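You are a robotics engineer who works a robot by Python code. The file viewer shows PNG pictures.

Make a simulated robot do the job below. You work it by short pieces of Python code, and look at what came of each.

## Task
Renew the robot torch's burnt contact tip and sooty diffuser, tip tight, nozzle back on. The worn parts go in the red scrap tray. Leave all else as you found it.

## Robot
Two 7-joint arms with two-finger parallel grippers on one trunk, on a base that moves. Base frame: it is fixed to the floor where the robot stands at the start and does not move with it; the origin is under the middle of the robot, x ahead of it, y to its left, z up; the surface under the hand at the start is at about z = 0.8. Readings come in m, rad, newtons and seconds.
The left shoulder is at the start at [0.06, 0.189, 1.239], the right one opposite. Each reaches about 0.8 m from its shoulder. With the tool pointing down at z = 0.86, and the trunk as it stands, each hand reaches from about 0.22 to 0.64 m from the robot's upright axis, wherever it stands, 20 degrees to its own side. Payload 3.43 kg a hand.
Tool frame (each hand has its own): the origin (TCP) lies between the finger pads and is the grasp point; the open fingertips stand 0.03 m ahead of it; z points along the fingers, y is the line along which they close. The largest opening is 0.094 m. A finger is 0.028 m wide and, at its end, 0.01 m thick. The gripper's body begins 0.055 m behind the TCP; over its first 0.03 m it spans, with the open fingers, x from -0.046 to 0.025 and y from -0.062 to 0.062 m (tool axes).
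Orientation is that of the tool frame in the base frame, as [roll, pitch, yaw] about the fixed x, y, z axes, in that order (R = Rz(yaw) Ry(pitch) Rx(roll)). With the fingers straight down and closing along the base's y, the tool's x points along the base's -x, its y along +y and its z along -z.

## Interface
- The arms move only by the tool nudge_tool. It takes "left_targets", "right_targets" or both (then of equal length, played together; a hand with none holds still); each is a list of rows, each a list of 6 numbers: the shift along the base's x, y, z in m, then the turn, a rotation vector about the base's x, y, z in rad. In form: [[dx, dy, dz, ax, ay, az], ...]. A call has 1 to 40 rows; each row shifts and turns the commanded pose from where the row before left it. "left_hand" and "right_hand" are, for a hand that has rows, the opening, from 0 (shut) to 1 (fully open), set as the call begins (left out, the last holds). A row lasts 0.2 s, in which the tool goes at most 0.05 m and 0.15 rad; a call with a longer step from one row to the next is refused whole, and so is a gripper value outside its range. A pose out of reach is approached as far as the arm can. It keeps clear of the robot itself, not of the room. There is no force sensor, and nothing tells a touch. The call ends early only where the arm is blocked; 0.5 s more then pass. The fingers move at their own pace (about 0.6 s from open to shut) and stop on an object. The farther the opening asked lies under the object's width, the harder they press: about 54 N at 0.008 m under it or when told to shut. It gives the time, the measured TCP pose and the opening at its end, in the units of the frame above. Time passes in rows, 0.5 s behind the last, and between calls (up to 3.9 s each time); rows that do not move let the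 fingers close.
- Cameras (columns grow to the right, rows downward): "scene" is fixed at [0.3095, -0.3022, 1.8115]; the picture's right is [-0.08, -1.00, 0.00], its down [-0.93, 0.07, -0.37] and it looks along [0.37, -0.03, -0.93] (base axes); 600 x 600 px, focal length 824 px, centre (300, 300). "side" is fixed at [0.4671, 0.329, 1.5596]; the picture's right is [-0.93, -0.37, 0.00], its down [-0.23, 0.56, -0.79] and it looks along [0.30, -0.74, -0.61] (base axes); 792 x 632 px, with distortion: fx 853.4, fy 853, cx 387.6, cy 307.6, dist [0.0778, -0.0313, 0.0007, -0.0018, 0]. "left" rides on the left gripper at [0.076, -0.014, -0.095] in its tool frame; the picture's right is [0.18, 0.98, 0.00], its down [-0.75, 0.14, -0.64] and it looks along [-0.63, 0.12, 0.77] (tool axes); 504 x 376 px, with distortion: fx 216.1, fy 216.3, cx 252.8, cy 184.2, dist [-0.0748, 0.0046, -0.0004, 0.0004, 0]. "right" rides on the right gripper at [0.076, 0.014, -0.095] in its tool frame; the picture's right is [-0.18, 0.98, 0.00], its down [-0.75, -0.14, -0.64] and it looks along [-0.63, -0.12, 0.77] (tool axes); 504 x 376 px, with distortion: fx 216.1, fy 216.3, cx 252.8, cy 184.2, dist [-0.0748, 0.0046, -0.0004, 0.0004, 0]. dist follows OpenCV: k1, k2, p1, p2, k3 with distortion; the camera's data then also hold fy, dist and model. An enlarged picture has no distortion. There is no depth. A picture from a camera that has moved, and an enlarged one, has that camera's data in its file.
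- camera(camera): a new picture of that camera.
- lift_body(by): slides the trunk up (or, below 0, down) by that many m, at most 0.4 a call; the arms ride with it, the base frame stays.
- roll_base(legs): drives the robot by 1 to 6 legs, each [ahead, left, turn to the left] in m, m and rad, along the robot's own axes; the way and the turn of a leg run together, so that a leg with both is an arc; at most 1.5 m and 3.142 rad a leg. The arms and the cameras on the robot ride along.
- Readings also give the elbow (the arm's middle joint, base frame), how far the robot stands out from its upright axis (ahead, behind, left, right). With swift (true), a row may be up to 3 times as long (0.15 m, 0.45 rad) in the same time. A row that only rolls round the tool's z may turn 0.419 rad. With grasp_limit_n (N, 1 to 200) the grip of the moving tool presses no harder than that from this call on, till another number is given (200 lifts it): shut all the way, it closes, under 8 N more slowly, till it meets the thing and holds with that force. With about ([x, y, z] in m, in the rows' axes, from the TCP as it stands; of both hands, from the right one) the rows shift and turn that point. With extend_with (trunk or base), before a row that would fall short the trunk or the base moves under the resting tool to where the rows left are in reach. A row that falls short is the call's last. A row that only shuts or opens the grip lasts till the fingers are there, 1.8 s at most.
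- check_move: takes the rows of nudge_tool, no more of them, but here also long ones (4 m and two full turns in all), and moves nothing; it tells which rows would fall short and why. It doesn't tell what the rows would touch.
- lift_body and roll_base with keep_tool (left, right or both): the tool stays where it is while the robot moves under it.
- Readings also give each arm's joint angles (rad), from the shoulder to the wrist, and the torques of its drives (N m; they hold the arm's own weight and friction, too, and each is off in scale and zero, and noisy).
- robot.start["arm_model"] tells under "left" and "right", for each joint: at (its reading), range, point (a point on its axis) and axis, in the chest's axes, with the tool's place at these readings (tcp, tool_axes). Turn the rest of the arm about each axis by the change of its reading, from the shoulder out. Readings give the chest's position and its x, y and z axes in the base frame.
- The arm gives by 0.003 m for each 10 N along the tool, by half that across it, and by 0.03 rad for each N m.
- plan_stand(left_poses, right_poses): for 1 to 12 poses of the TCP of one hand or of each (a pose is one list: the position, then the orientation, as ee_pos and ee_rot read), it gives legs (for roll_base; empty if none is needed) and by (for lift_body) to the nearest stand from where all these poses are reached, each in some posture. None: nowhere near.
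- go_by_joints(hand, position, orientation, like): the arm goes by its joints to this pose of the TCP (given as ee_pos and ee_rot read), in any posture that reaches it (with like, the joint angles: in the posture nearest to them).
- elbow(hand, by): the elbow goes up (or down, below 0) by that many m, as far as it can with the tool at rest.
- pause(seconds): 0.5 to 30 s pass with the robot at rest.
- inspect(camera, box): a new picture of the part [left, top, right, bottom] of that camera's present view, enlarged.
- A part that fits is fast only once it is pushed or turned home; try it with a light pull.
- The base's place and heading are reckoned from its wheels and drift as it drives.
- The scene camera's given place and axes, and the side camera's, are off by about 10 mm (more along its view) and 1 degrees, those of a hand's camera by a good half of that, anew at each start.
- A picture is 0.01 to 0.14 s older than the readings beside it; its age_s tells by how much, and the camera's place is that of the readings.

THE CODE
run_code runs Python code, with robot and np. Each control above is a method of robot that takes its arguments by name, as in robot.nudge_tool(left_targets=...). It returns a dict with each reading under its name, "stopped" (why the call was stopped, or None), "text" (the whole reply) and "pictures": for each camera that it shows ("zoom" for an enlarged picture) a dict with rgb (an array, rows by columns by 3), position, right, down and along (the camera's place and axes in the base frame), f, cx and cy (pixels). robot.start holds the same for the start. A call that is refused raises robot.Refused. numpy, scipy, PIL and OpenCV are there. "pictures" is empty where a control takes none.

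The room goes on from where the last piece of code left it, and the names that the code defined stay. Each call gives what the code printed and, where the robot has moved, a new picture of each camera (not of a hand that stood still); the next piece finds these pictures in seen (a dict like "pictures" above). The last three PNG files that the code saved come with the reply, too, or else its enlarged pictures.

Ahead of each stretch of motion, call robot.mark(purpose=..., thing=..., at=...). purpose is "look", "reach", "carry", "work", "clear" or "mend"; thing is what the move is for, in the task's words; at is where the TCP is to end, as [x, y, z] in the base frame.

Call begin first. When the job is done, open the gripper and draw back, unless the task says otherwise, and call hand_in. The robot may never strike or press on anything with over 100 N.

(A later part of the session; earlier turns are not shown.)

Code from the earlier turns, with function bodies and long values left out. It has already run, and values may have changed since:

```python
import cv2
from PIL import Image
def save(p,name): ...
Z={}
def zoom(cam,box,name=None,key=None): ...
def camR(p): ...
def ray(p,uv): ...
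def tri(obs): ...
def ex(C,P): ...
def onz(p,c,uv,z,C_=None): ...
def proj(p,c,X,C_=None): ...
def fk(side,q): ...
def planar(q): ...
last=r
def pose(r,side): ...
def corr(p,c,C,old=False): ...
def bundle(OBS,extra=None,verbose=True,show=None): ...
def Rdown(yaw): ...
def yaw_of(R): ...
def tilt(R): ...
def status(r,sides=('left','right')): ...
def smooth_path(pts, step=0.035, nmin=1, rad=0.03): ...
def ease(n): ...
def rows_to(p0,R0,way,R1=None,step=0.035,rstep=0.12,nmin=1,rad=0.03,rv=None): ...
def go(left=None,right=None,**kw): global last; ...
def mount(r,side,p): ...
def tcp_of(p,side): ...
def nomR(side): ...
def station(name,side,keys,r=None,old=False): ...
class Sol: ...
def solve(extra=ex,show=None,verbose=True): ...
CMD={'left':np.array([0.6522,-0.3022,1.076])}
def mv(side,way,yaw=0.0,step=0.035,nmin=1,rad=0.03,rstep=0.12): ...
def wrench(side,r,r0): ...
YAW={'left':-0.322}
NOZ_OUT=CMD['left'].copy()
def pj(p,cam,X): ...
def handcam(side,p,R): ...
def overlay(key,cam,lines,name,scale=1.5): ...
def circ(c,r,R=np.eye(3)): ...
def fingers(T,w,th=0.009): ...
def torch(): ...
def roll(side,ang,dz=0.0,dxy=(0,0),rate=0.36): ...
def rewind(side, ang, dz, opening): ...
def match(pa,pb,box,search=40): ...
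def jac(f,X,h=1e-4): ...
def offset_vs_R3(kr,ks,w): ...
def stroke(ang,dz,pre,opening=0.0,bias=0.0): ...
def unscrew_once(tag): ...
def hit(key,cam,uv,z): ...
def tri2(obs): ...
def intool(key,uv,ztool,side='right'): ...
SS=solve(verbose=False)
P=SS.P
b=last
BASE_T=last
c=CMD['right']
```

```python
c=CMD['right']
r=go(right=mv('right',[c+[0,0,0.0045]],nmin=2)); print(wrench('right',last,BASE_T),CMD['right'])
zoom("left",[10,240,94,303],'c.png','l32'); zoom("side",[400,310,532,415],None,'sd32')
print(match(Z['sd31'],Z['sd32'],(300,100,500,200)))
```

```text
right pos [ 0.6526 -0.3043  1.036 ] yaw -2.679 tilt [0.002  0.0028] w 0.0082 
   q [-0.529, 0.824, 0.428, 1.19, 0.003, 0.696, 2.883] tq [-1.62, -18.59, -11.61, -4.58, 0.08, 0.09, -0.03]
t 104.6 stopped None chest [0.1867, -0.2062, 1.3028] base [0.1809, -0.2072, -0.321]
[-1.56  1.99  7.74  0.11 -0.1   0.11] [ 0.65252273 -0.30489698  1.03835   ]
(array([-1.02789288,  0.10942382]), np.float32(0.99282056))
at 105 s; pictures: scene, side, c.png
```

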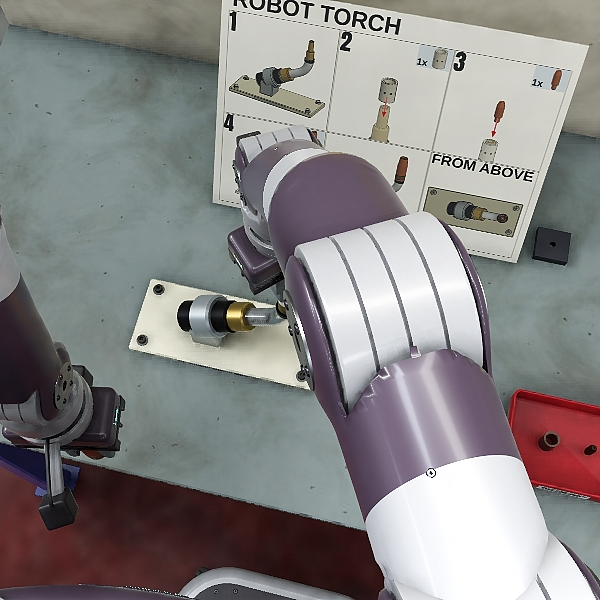

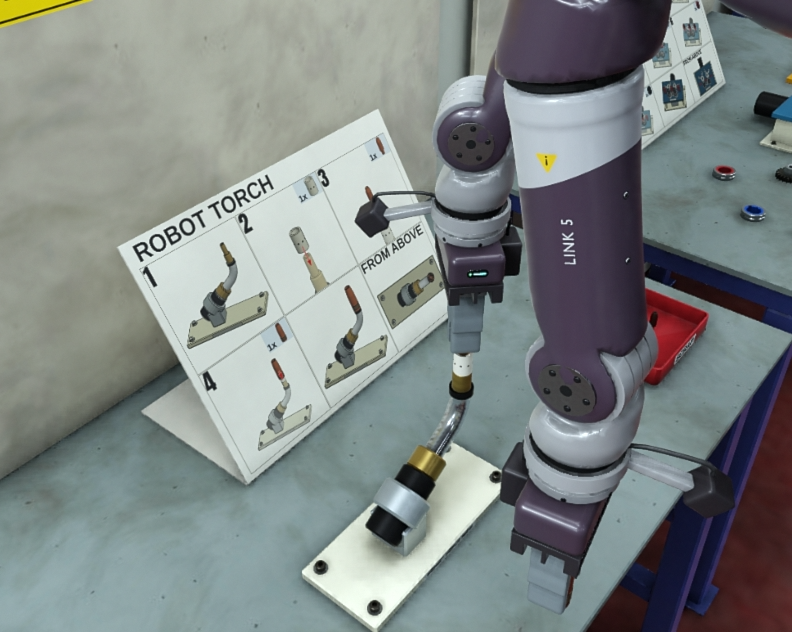

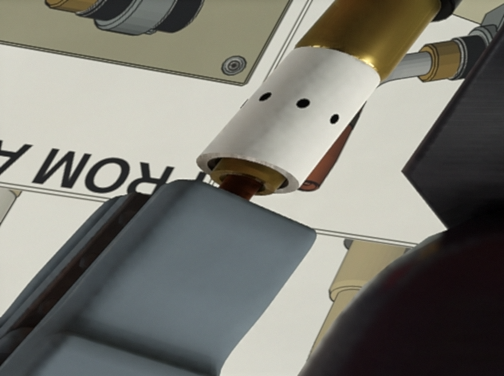

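```python
def screw_once(tag,dz0=0.0,ang=5.8):
    r=rewind('right',5.8,dz0,0.24)
    zoom("right",[205,115,289,178],'a.png','r'+tag+'o'); zoom("left",[10,240,94,303],'b.png','l'+tag+'o')
    b=last
    r=stroke(-ang,-0.00125*ang/6.283,np.zeros(3))
    print(wrench('right',last,b),CMD['right'])
    zoom("left",[10,240,94,303],'c.png','l'+tag+'e'); zoom("side",[400,310,532,415],None,'sd'+tag+'e'); zoom("right",[190,110,320,207],None,'r'+tag+'e')
screw_once('33',dz0=-0.0030)
```

```text
right pos [ 0.6523 -0.3045  1.0359] yaw 3.124 tilt [-0.002   0.0006] w 0.0224 
   q [-0.529, 0.826, 0.429, 1.183, 0.0, 0.702, -2.915] tq [-0.43, -15.18, -8.9, -3.2, -0.1, 0.01, 0.0]
t 108.4 stopped None chest [0.1871, -0.2066, 1.3017] base [0.1809, -0.2072, -0.321]
right pos [ 0.6526 -0.3044  1.0358] yaw -2.682 tilt [ 0.002  -0.0019] w 0.0083 
   q [-0.529, 0.829, 0.433, 1.178, 0.0, 0.7, 2.89] tq [-1.38, -13.82, -8.16, -2.83, 0.19, -0.24, 0.01]
t 112.7 stopped None chest [0.1849, -0.2066, 1.3025] base [0.1809, -0.2072, -0.321]
[ 0.39  2.14 -3.33  0.04 -0.07 -0.01] [ 0.65252273 -0.30489698  1.03419609]
at 113 s; pictures: scene, side, a.png, b.png, c.png
```

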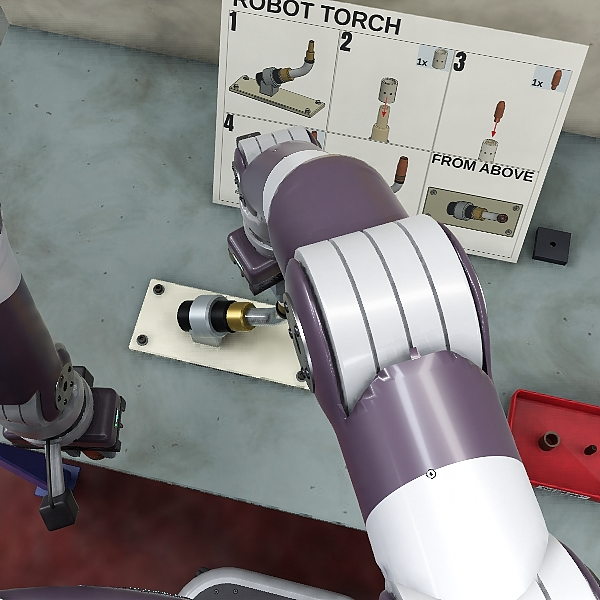

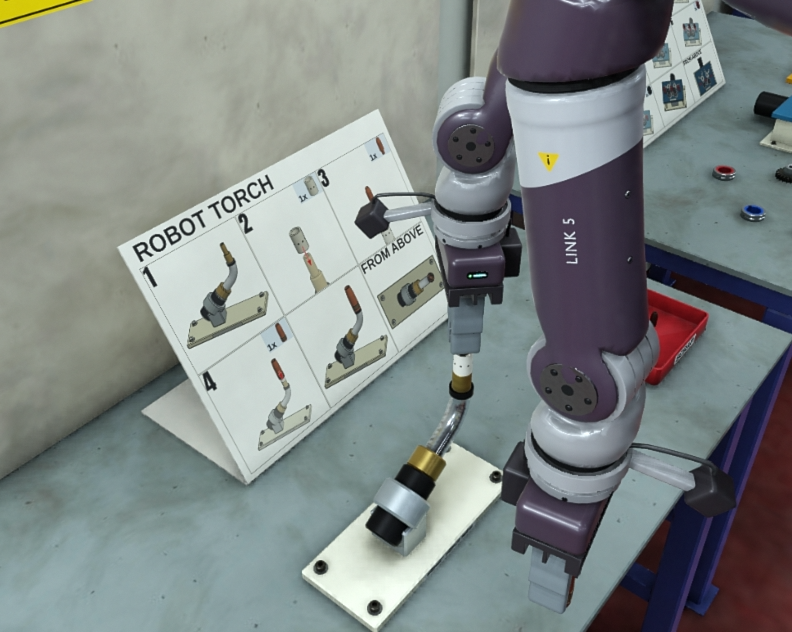

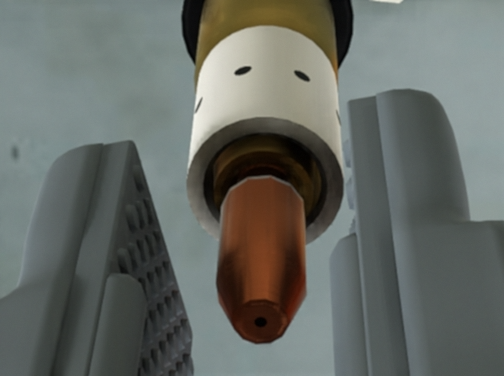

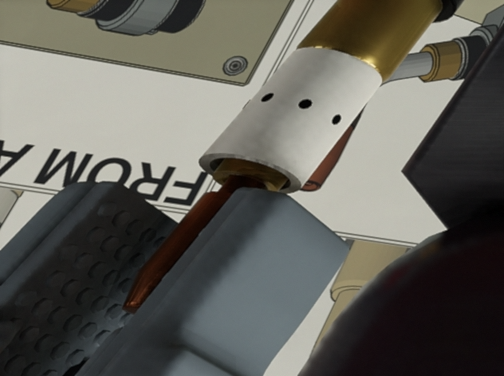

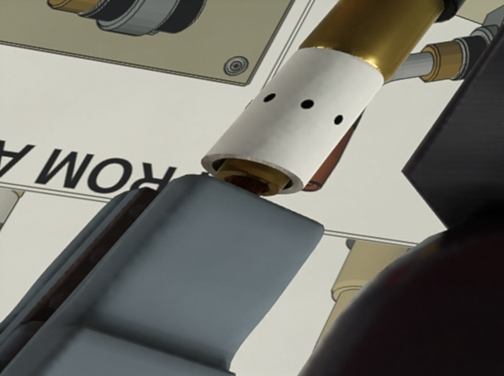

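```python
screw_once('34',dz0=0.0)
print('hand shift since the turn before',match(Z['sd33e'],Z['sd34e'],(300,100,500,200)), match(Z['sd31'],Z['sd33e'],(300,100,500,200)))
```

```text
right pos [ 0.6532 -0.3048  1.0345] yaw 3.123 tilt [-0.0032 -0.0085] w 0.0222 
   q [-0.532, 0.833, 0.431, 1.169, -0.009, 0.71, -2.902] tq [-0.9, -14.87, -9.36, -2.91, -0.14, 0.01, 0.04]
t 116.7 stopped None chest [0.1857, -0.2061, 1.3023] base [0.1809, -0.2072, -0.321]
right pos [ 0.6536 -0.3041  1.0328] yaw -2.678 tilt [-0.0003  0.0028] w 0.0085 
   q [-0.527, 0.829, 0.436, 1.175, 0.002, 0.698, 2.883] tq [0.1, -15.18, -9.51, -3.56, -0.29, -0.08, 0.04]
t 121.0 stopped None chest [0.1854, -0.2058, 1.3023] base [0.1809, -0.2072, -0.32]
[ 1.96 -1.62 -0.04  0.12  0.25 -0.  ] [ 0.65252273 -0.30489698  1.03304219]
hand shift since the turn before (array([0.73309857, 7.81887498]), np.float32(0.9933946)) (array([-0.7130022 ,  6.32378766]), np.float32(0.9890118))
at 121 s; pictures: scene, side, a.png, b.png, c.png
```

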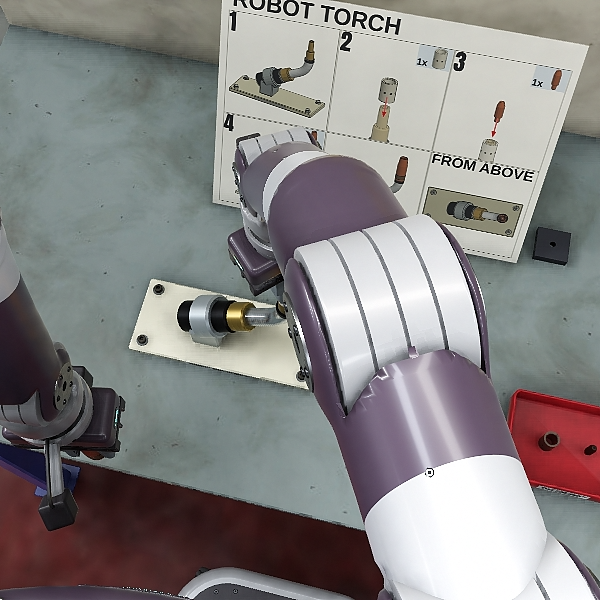

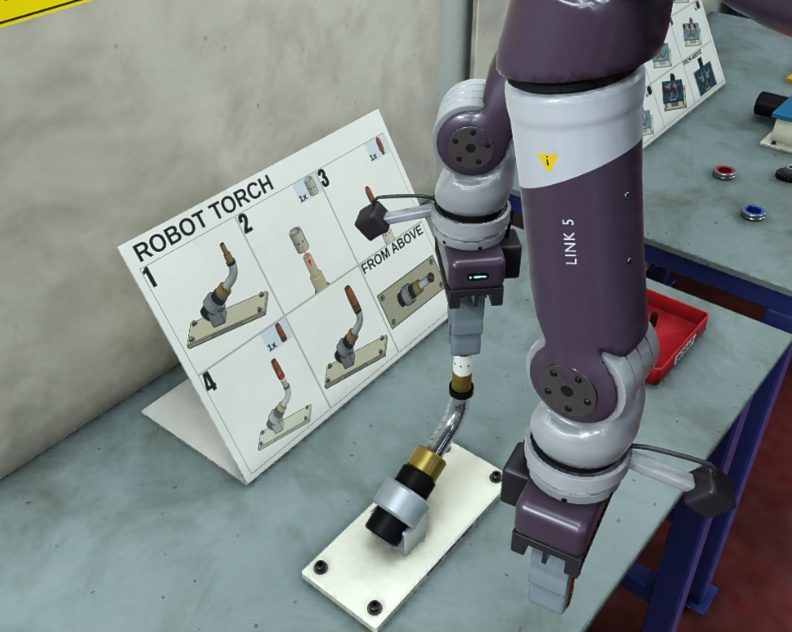

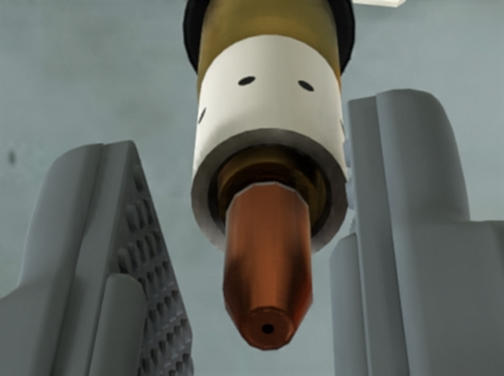

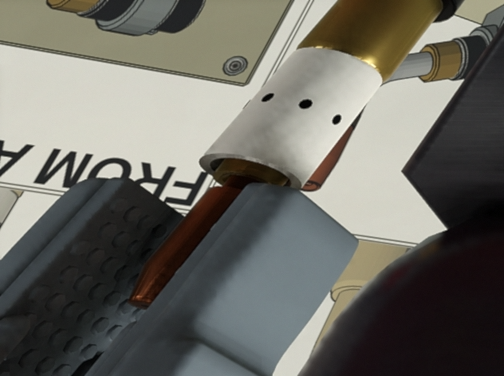

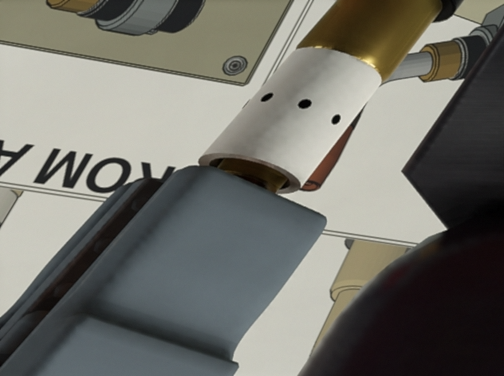

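```python
r=rewind('right',5.8,0.0005,0.24)
zoom("right",[205,115,289,178],'a.png','r35o'); zoom("left",[10,240,94,303],'b.png','l35o')
def tip_gap(kl):
    # tip's shift against the diffuser in the left camera, relative to the view after the first turn
    dd,m1=match(Z['l33o'],Z[kl],(240,50,370,140),20); dt,m2=match(Z['l33o'],Z[kl],(118,262,150,318),40)
    J=jac(lambda X:pj(Z[kl],SS.cam['L5'],X)[0],P['otip'])[:,2]
    return round(((dt-dd)@J)/(J@J)*1000,2),np.round([m1,m2],2)
print(tip_gap('l34o'),tip_gap('l35o'))
# where the old tip's top stood when tight, carried into this view
zoom("left",[0,220,110,330],'c.png','l35w')
print(match(Z['l5_a'],Z['l35w'],(300,10,400,80),20))
```

```text
right pos [ 0.6534 -0.3045  1.0341] yaw 3.125 tilt [-0.0021 -0.0056] w 0.0223 
   q [-0.532, 0.833, 0.438, 1.168, -0.009, 0.707, -2.906] tq [-0.76, -14.95, -9.26, -3.29, -0.15, 0.08, 0.1]
t 125.0 stopped None chest [0.1857, -0.2061, 1.3023] base [0.1809, -0.2072, -0.321]
(np.float64(-1.12), array([1.  , 0.78], dtype=float32)) (np.float64(-2.31), array([1.  , 0.84], dtype=float32))
(array([ 0.79997049, -0.82762448]), np.float32(0.9979825))
at 125 s; pictures: scene, right, side, a.png, b.png, c.png
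```

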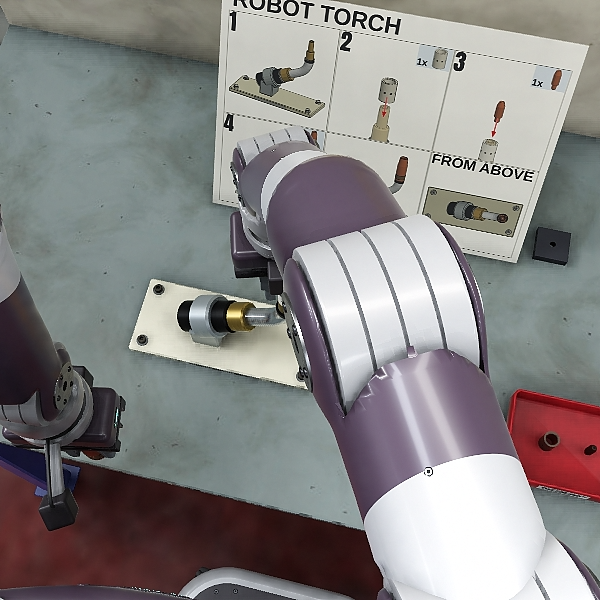

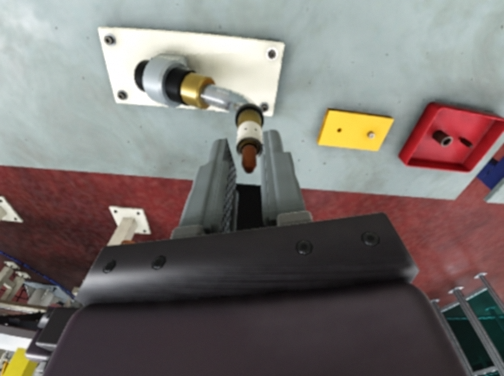

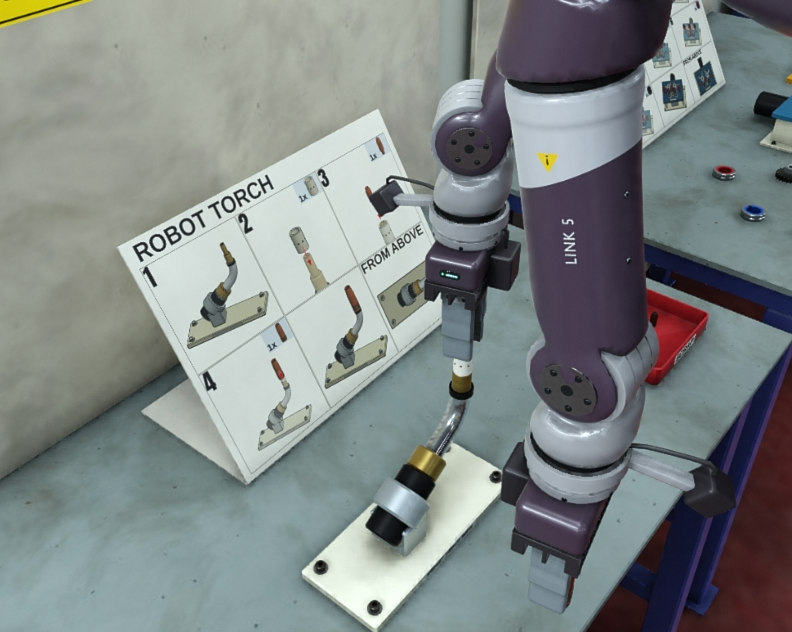

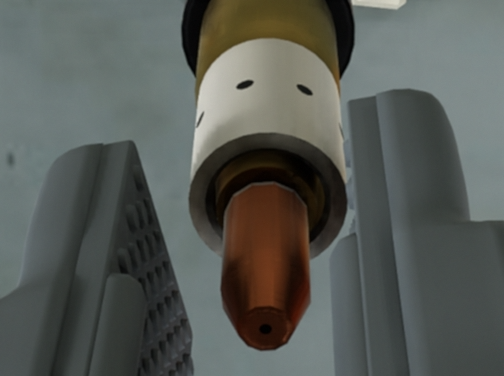

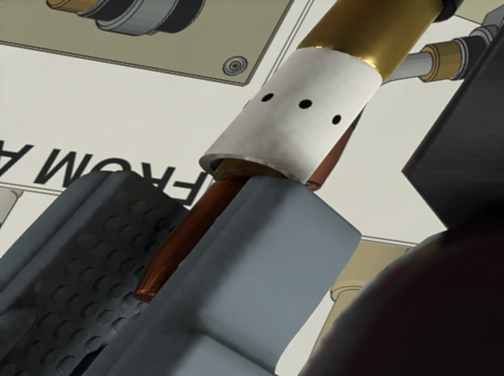

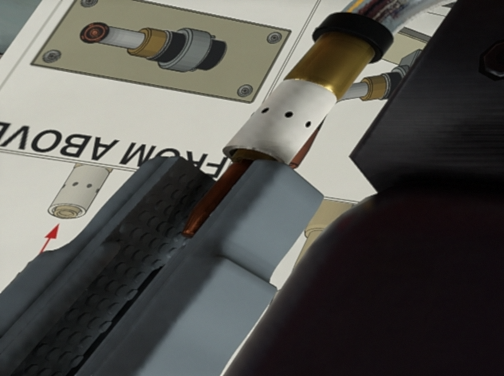

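```python
b=last
r=stroke(-5.8,-0.00115,np.zeros(3))
print(wrench('right',last,b),CMD['right'])
zoom("left",[10,240,94,303],'c.png','l36e'); zoom("right",[205,115,289,178],'a.png','r36e')
```

```text
right pos [ 0.6534 -0.3057  1.0326] yaw -2.681 tilt [-0.0006 -0.001 ] w 0.0085 
   q [-0.529, 0.831, 0.442, 1.169, 0.0, 0.7, 2.889] tq [0.2, -15.06, -9.41, -3.29, -0.49, -0.25, -0.03]
t 129.3 stopped None chest [0.1854, -0.206, 1.3023] base [0.1809, -0.2072, -0.32]
[ 0.48 -2.17 -0.63  0.14 -0.29  0.13] [ 0.65252273 -0.30489698  1.03239219]
at 129 s; pictures: scene, right, side, c.png, a.png
```

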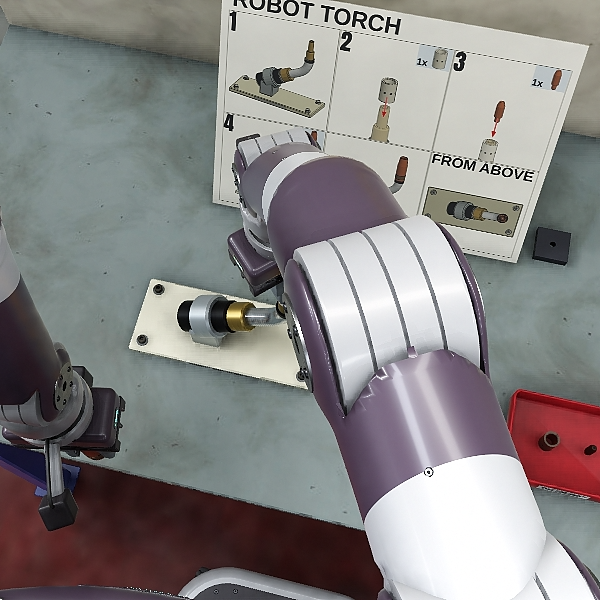

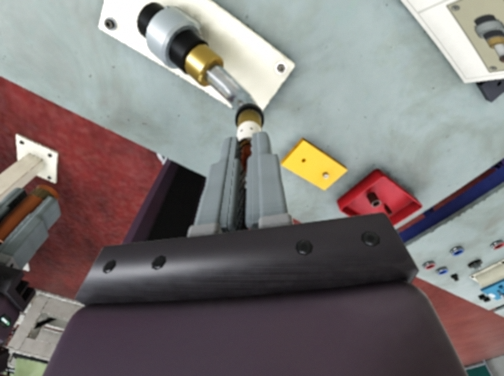

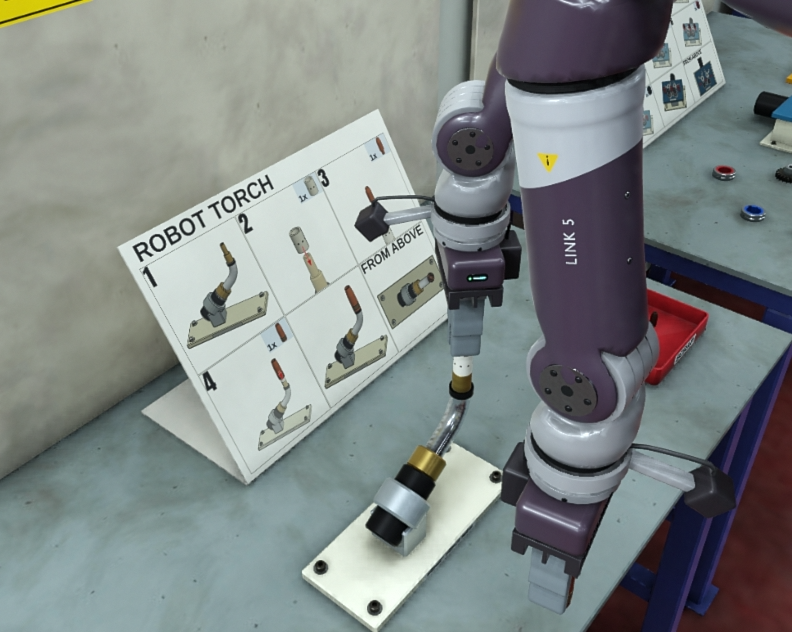

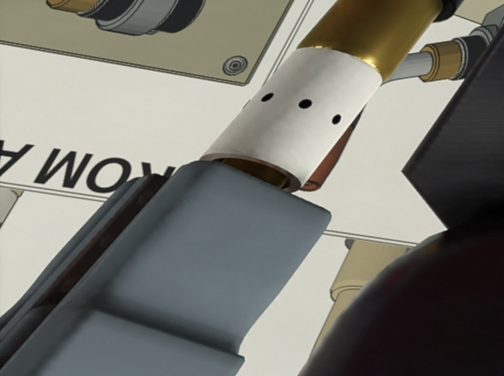

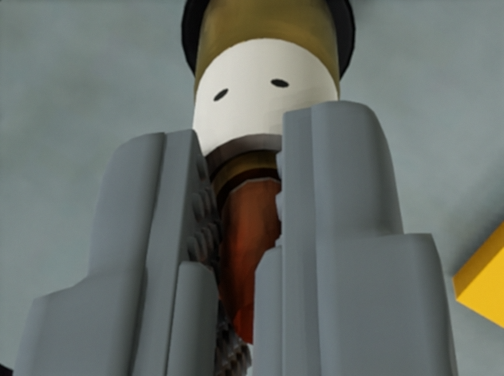

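```python
r=rewind('right',4.3,0.0002,0.24)
zoom("side",[435,325,491,370],'a.png','sd37o'); zoom("right",[205,115,289,178],None,'r37o')
b=last; BASE_F=last
r=stroke(-1.4,-0.0002,np.zeros(3)); print(wrench('right',last,b),YAW['right'])
zoom("right",[205,115,289,178],'b.png','r37a')
TQ=[last['right_joint torques'][6]]
for k in range(3):
    if abs(TQ[-1])>0.17: break
    r=go(right=roll('right',-0.5,-0.00005,rate=0.25)); YAW['right']-=0.5; TQ.append(last['right_joint torques'][6])
print(TQ,YAW['right'])
zoom("right",[205,115,289,178],'c.png','r37b')
```

```text
right pos [ 0.6529 -0.3049  1.0322] yaw 1.628 tilt [-0.0052 -0.0063] w 0.0222 
   q [-0.531, 0.84, 0.436, 1.162, -0.007, 0.71, -1.412] tq [-1.1, -15.12, -9.01, -2.84, -0.27, 0.16, 0.02]
t 133.0 stopped None chest [0.1857, -0.2061, 1.3023] base [0.1809, -0.2072, -0.321]
right pos [ 0.6525 -0.3045  1.032 ] yaw 0.219 tilt [-0.0077 -0.0023] w 0.0078 
   q [-0.531, 0.838, 0.438, 1.162, -0.002, 0.709, -0.007] tq [-1.12, -14.49, -10.0, -4.01, 0.0, -0.13, 0.06]
t 135.0 stopped None chest [0.1854, -0.2065, 1.3023] base [0.1809, -0.2072, -0.321]
[ 4.94  1.36 -1.23  0.13  0.78 -0.05] 0.2200000000000002
right pos [ 0.6525 -0.3044  1.0319] yaw -0.282 tilt [-0.0007 -0.0025] w 0.0084 
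   q [-0.531, 0.833, 0.442, 1.168, -0.002, 0.698, 0.49] tq [-0.98, -15.84, -9.81, -3.27, 0.14, -0.33, 0.05]
t 135.9 stopped None chest [0.1855, -0.2065, 1.3023] base [0.1809, -0.2072, -0.321]
right pos [ 0.6528 -0.3049  1.0319] yaw -0.773 tilt [-0.0018  0.001 ] w 0.008 
   q [-0.529, 0.833, 0.442, 1.168, 0.003, 0.7, 0.979] tq [-1.74, -15.09, -8.67, -2.53, 0.33, 0.19, 0.21]
t 136.9 stopped None chest [0.1861, -0.2067, 1.3014] base [0.1809, -0.2072, -0.321]
[0.06, 0.05, 0.21] -0.7799999999999998
at 137 s; pictures: scene, right, side, a.png, b.png, c.png
```

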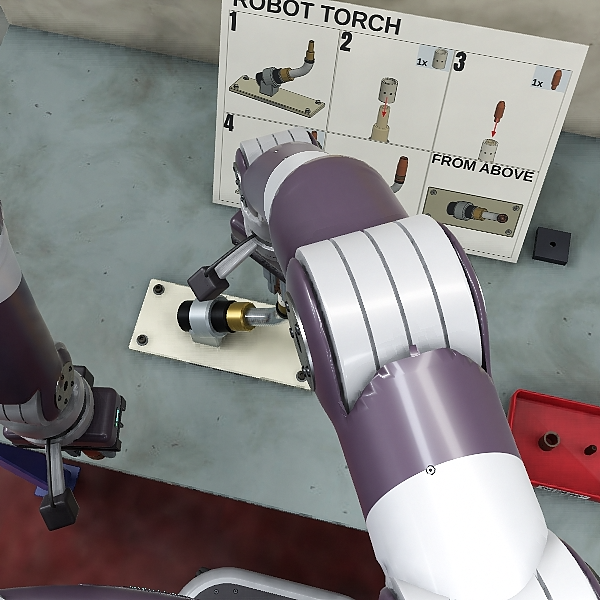

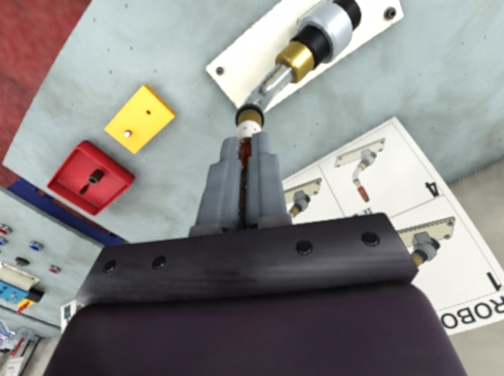

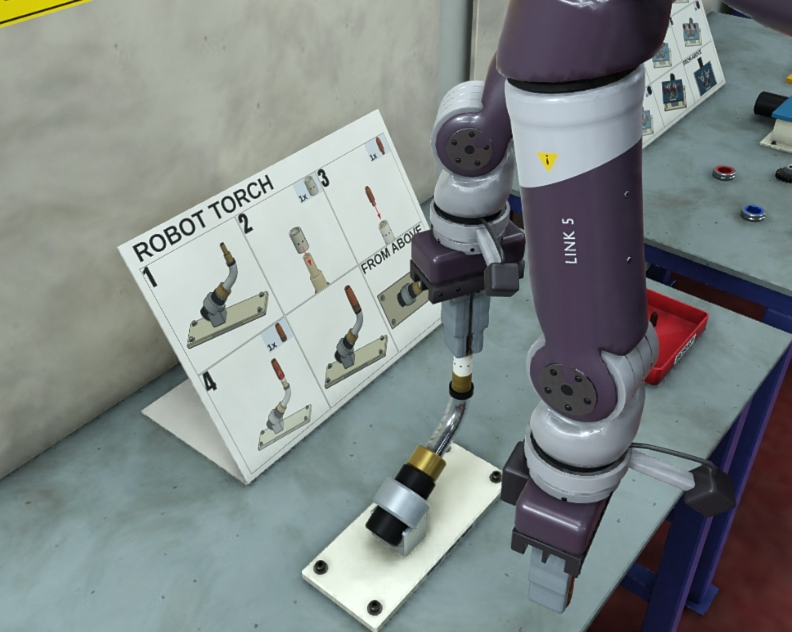

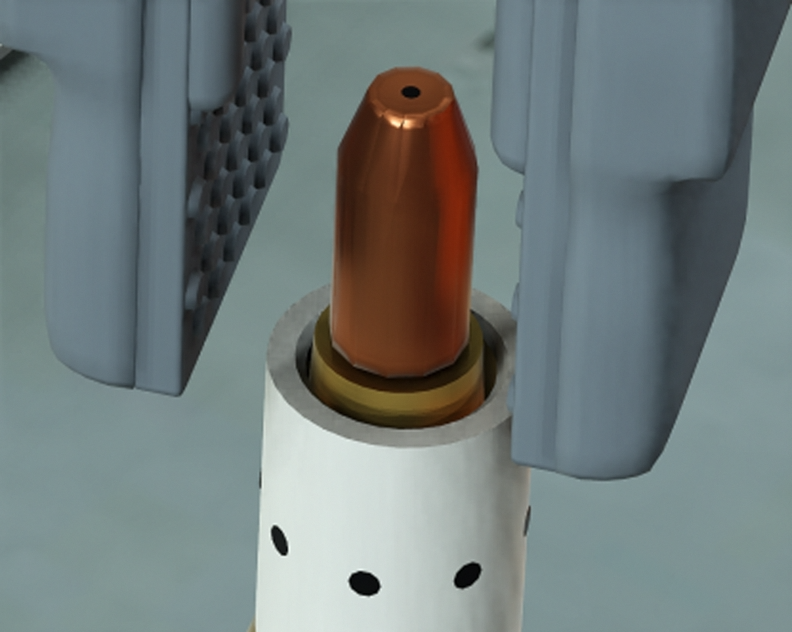

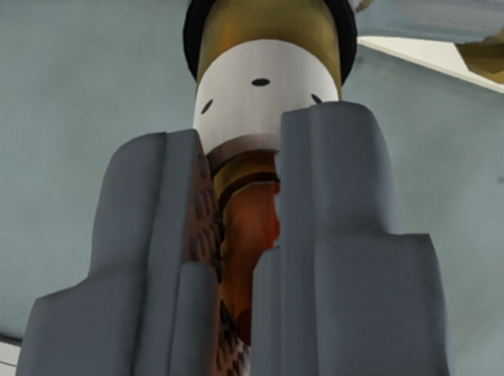

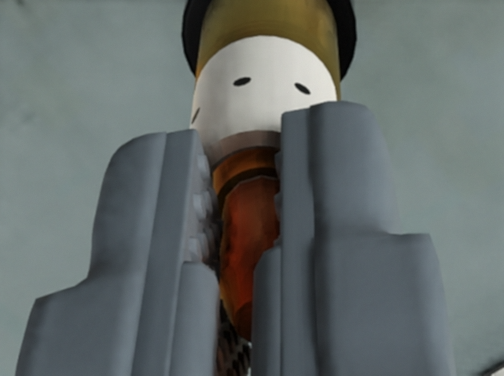

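```python
zoom("left",[25,252,70,297],'a.png','l38')
r=go(right=roll('right',-0.3,0,rate=0.15)); YAW['right']-=0.3; TQ.append(last['right_joint torques'][6])
zoom("side",[435,325,491,370],'b.png','sd38'); zoom("right",[205,115,289,178],'c.png','r38')
print(TQ,YAW['right'])
```

```text
right pos [ 0.6524 -0.3042  1.0319] yaw -1.078 tilt [-0.0038  0.0059] w 0.0082 
   q [-0.527, 0.834, 0.442, 1.168, 0.007, 0.7, 1.279] tq [-0.28, -15.37, -8.94, -2.85, -0.23, -0.17, 0.05]
t 137.9 stopped None chest [0.1851, -0.2059, 1.3016] base [0.1809, -0.2072, -0.32]
[0.06, 0.05, 0.21, 0.05] -1.0799999999999998
at 138 s; pictures: scene, right, side, a.png, b.png, c.png
```

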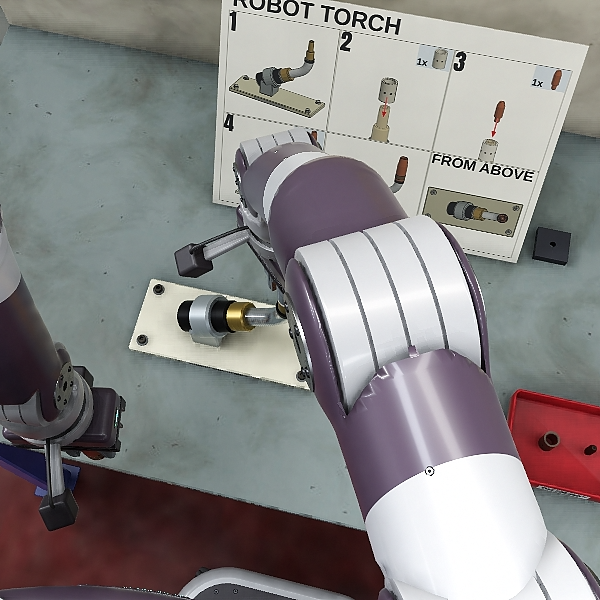

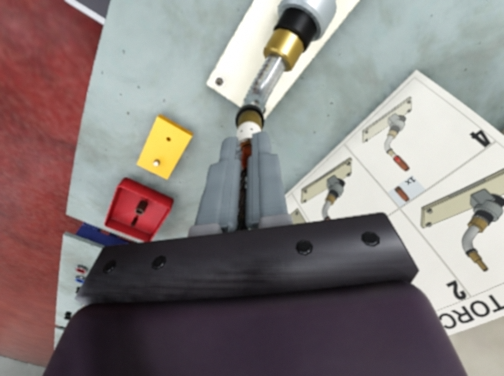

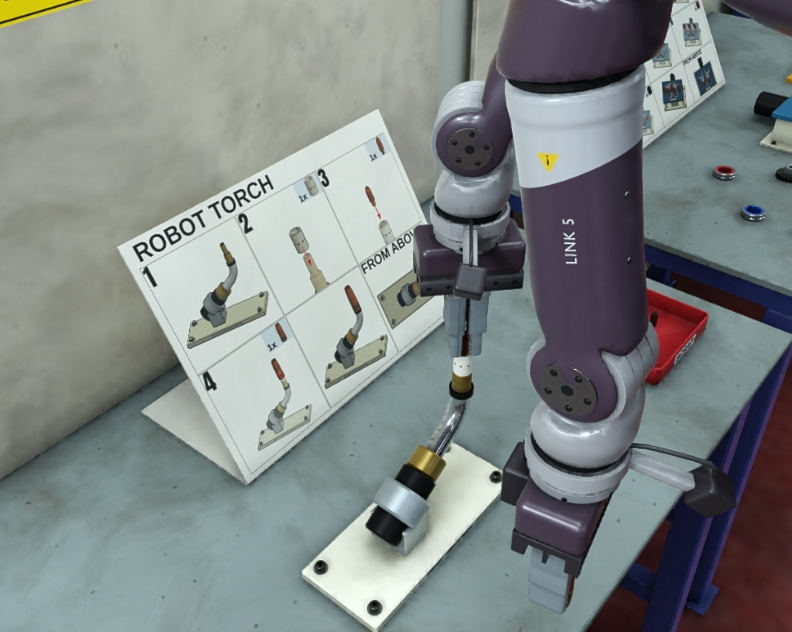

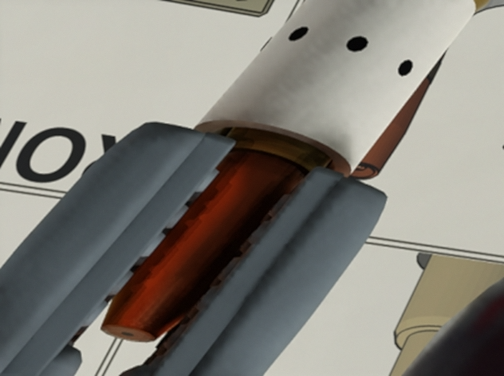

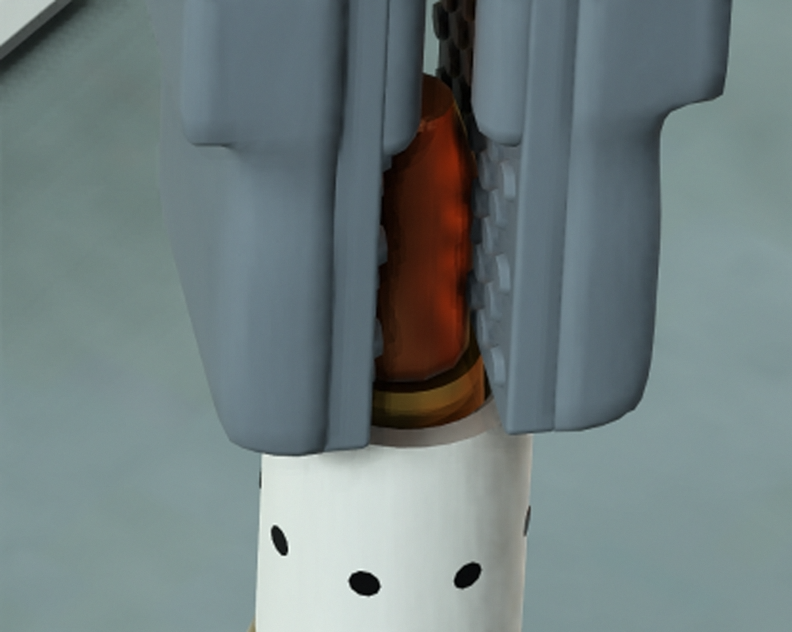

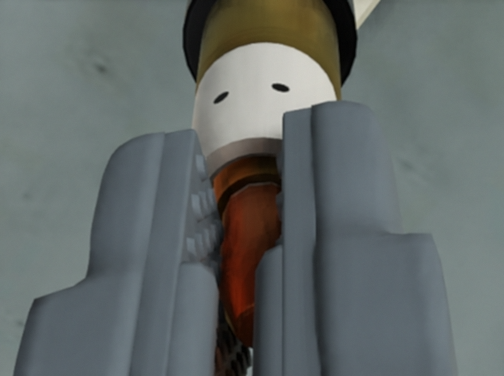

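```python
r=go(right=roll('right',-0.26,0,rate=0.13)); YAW['right']-=0.26; TQ.append(last['right_joint torques'][6])
zoom("side",[435,325,491,370],None,'sd39')
def crop(k,box,s=4,g=1.0):
    a=Z[k]['rgb'][box[1]:box[3],box[0]:box[2]].astype(np.float32)/255
    return (np.clip(cv2.resize(a,None,fx=s,fy=s,interpolation=cv2.INTER_CUBIC),0,1)**g*255).astype(np.uint8)
Image.fromarray(np.vstack([crop(k,(320,330,490,410),4,0.6) for k in('sd37o','sd38','sd39')])).save('a.png')
save(Z['sd39'],'b.png')
print(TQ,YAW['right'])
```

```text
right pos [ 0.6525 -0.3046  1.0319] yaw -1.336 tilt [-0.003   0.0013] w 0.0078 
   q [-0.529, 0.833, 0.442, 1.168, 0.002, 0.698, 1.545] tq [-0.65, -14.98, -9.49, -3.57, 0.09, -0.11, 0.03]
t 139.1 stopped None chest [0.1849, -0.2064, 1.3016] base [0.1809, -0.2072, -0.321]
[0.06, 0.05, 0.21, 0.05, 0.03] -1.3399999999999999
at 139 s; pictures: scene, right, side, a.png, b.png
```

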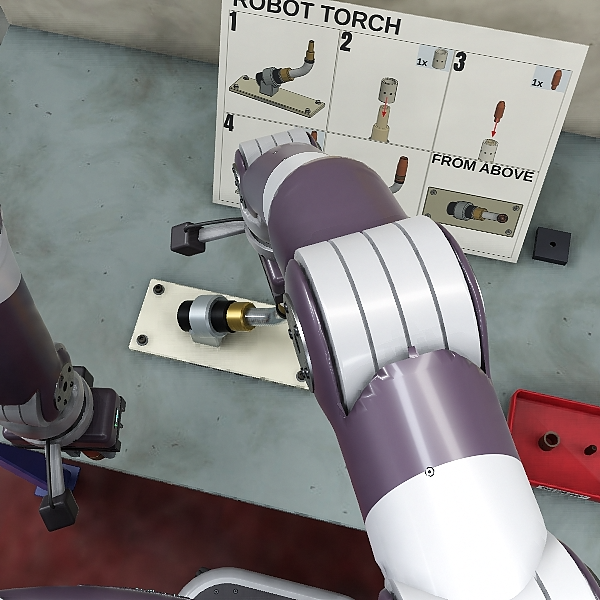

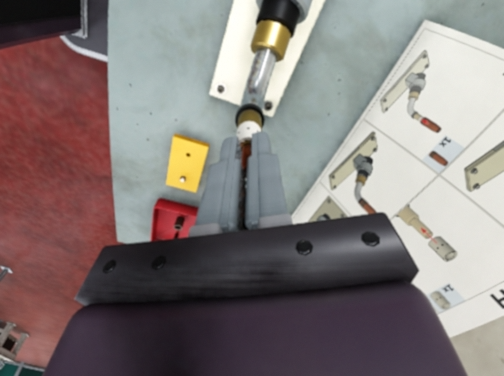

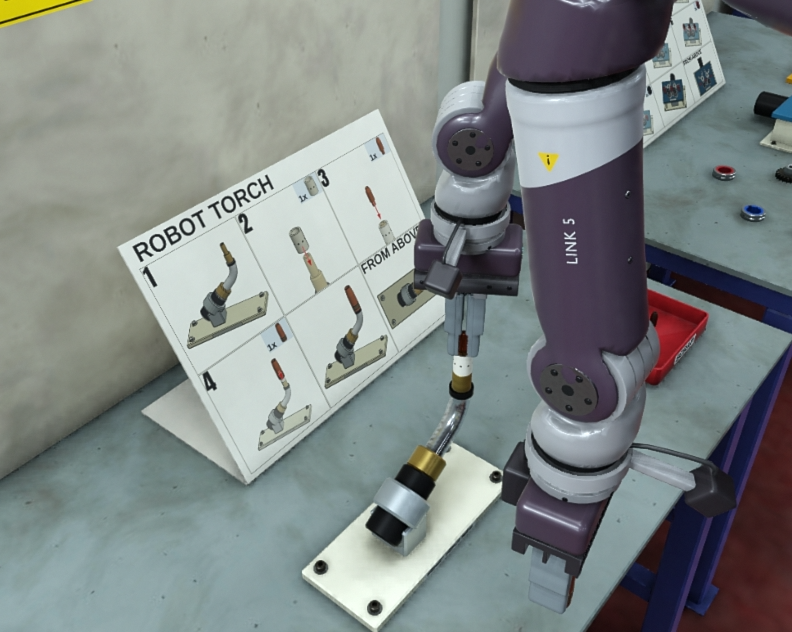

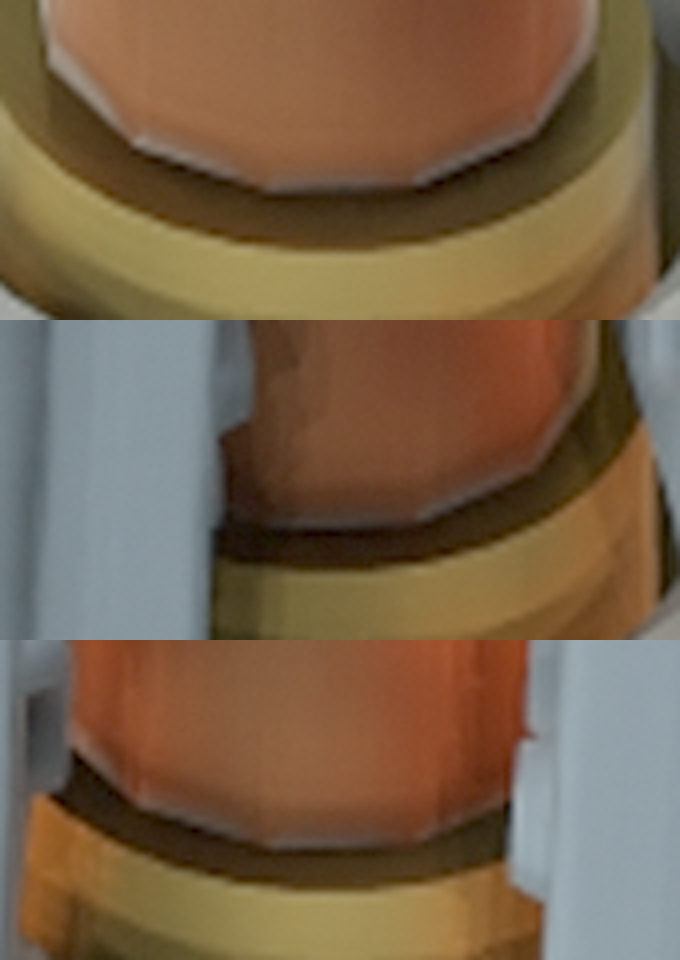

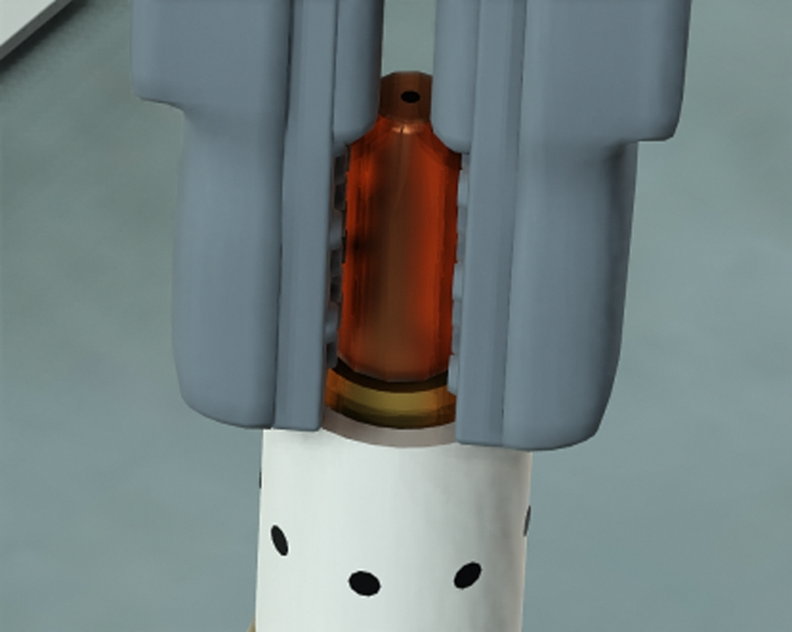

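```python
print('old tip top would show at',pj(Z['sd39'],SS.cam['side'],P['otip']).round(1))
robot.mark(purpose="clear",thing="new contact tip",at=[0.49,-0.57,1.11])
r=go(right=np.zeros((1,6)),right_hand=0.4)
sv=dict(CMD); c=CMD['right']; cl=CMD['left']
rr=mv('right',[c+[0,0,0.06],[0.49,-0.57,1.11]],step=0.04,rad=0.03)
rl=mv('left',[[0.55,-0.155,1.095],NOZ_OUT+[0,0,0.012],NOZ_OUT+[0,0,-0.006]],yaw=-0.322-YAW['left'],step=0.035,rad=0.04)
rl=np.vstack([np.zeros((3,6)),rl]); n=max(len(rl),len(rr))
rl=np.vstack([rl,np.zeros((n-len(rl),6))]); rr=np.vstack([rr,np.zeros((n-len(rr),6))])
XL=cl+np.cumsum(rl[:,:3],0); XR=c+np.cumsum(rr[:,:3],0); print(np.c_[XL,XR,np.linalg.norm((XL-XR)[:,:2],axis=1)].round(3))
ck=robot.check_move(left_targets=rl.tolist(),right_targets=rr.tolist())['text']; print(ck)
if 'every row' in ck and np.linalg.norm((XL-XR)[:,:2],axis=1).min()>0.235:
    robot.mark(purpose="carry",thing="nozzle back onto the torch",at=[0.653,-0.305,0.995])
    r=go(left=rl,right=rr); YAW['left']=-0.322; R_L40=last
    zoom("side",[400,280,560,407],'a.png','sd40')
    zoom("left",[200,60,320,190],'b.png','l40')
    zoom("left",[215,80,299,143],'c.png','l40b')
else: CMD.update(sv)
```

```text
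old tip top would show at [[410.   95.2]]
right pos [ 0.6525 -0.304   1.0321] yaw -1.336 tilt [-0.003   0.0013] w 0.0378 
   q [-0.529, 0.833, 0.442, 1.168, 0.002, 0.7, 1.546] tq [-0.97, -15.33, -8.67, -2.97, -0.2, 0.06, -0.06]
t 139.9 stopped None chest [0.1852, -0.2061, 1.3016] base [0.1809, -0.2072, -0.32]
[[ 0.51  -0.095  1.     0.653 -0.305  1.045  0.254]
 [ 0.51  -0.095  1.     0.652 -0.306  1.072  0.254]
 [ 0.51  -0.095  1.     0.639 -0.327  1.094  0.265]
 [ 0.514 -0.1    1.009  0.621 -0.357  1.096  0.278]
 [ 0.521 -0.112  1.027  0.602 -0.387  1.098  0.286]
 [ 0.532 -0.127  1.051  0.584 -0.416  1.1    0.294]
 [ 0.542 -0.143  1.075  0.566 -0.446  1.102  0.304]
 [ 0.557 -0.165  1.09   0.547 -0.476  1.104  0.312]
 [ 0.573 -0.189  1.095  0.529 -0.506  1.106  0.32 ]
 [ 0.59  -0.214  1.096  0.511 -0.536  1.108  0.332]
 [ 0.607 -0.239  1.096  0.497 -0.559  1.109  0.339]
 [ 0.625 -0.264  1.096  0.49  -0.57   1.11   0.334]
 [ 0.642 -0.289  1.097  0.49  -0.57   1.11   0.319]
 [ 0.653 -0.305  1.09   0.49  -0.57   1.11   0.311]
 [ 0.653 -0.305  1.079  0.49  -0.57   1.11   0.311]]
every row is in reach
left pos [ 0.6553 -0.3064  1.0778] yaw -0.317 tilt [-0.0024 -0.0041] w 0.0249 
   q [-0.307, 0.731, 0.211, 1.59, 0.007, 0.607, 0.307] tq [0.8, -13.82, -5.37, -3.98, 0.04, -0.12, 0.07]
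right pos [ 0.4912 -0.5674  1.1096] yaw -1.338 tilt [0.0001 0.0021] w 0.0378 
   q [0.166, 0.236, 0.648, 1.731, 0.0, 0.529, 0.852] tq [-0.9, -9.66, -7.49, -2.38, -0.17, 0.1, -0.07]
t 143.9 stopped None chest [0.1864, -0.2074, 1.3045] base [0.1809, -0.2072, -0.321]
at 144 s; pictures: scene, right, left, side, a.png, b.png, c.png
```

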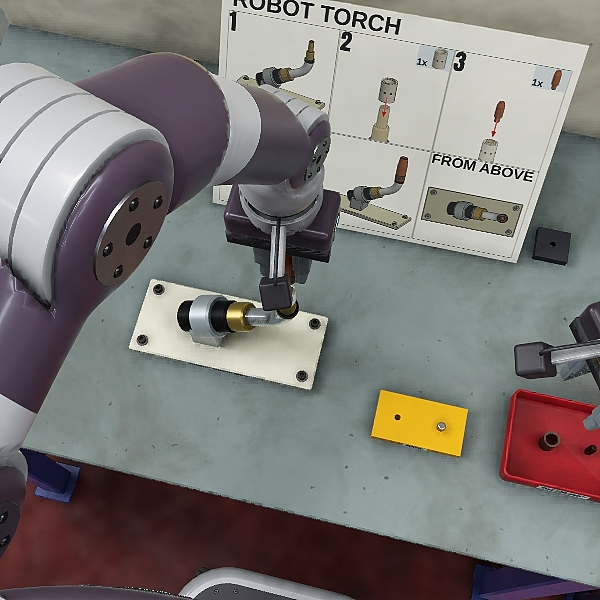

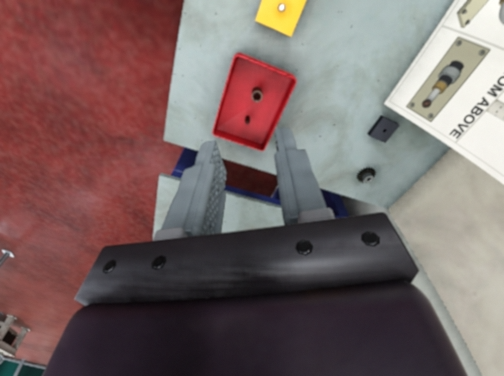

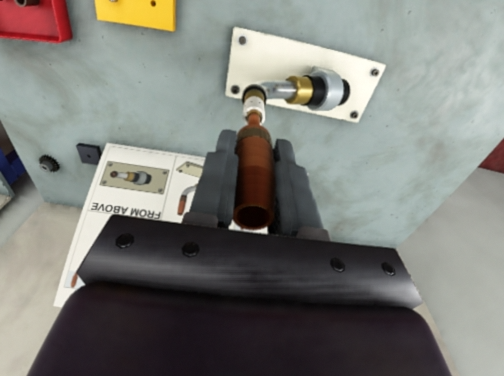

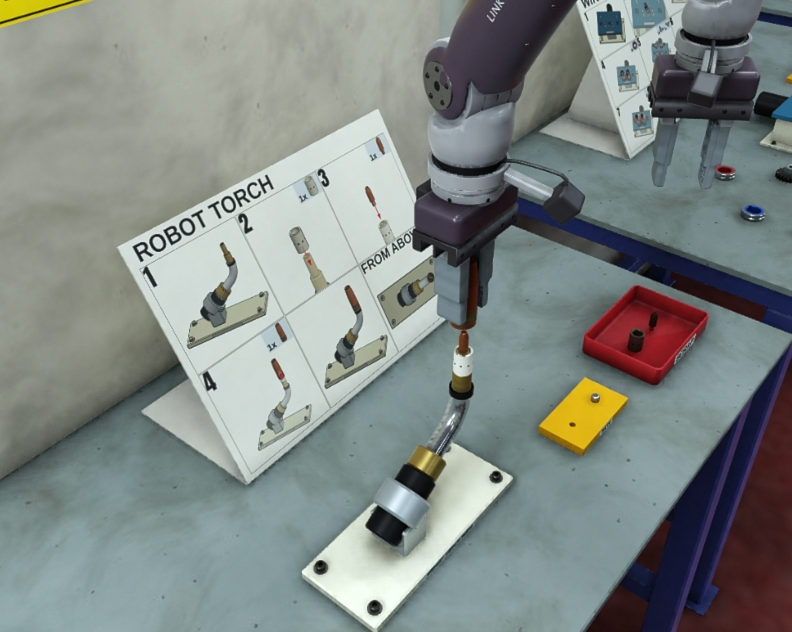

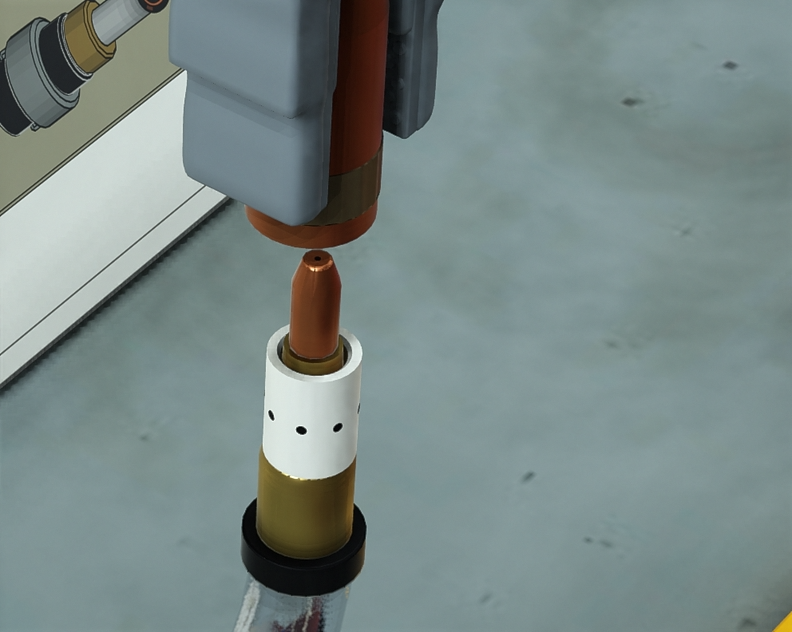

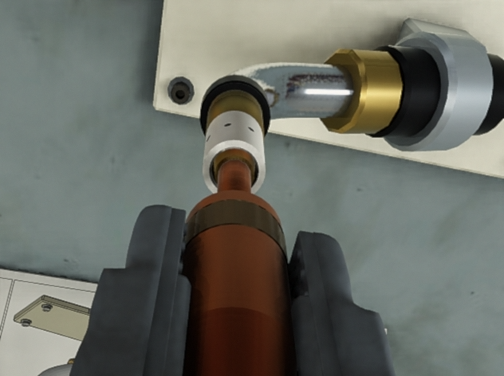

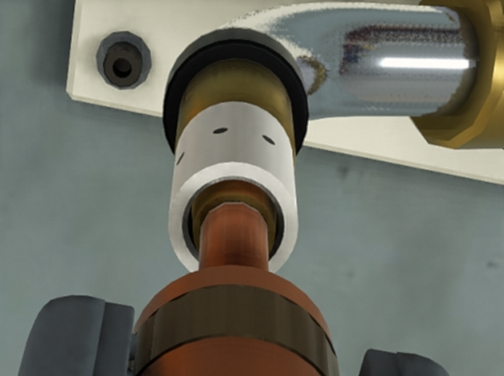

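```python
c=CMD['left']; d=np.array([-0.0019,0.0,0])
r=go(left=mv('left',[c+d+[0,0,-0.008],c+d+[0,0,-0.031]],step=0.011)); BASE_N=last
zoom("side",[420,305,520,385],'a.png','sd41')
zoom("left",[213,85,297,148],'b.png','l41')
```

```text
left pos [ 0.654  -0.3051  1.0479] yaw -0.317 tilt [-0.0024 -0.0041] w 0.0249 
   q [-0.311, 0.789, 0.239, 1.571, 0.007, 0.541, 0.311] tq [0.99, -13.73, -5.39, -3.77, 0.1, -0.12, 0.05]
t 145.3 stopped None chest [0.1864, -0.2075, 1.3045] base [0.1809, -0.2072, -0.321]
at 145 s; pictures: scene, left, side, a.png, b.png
```

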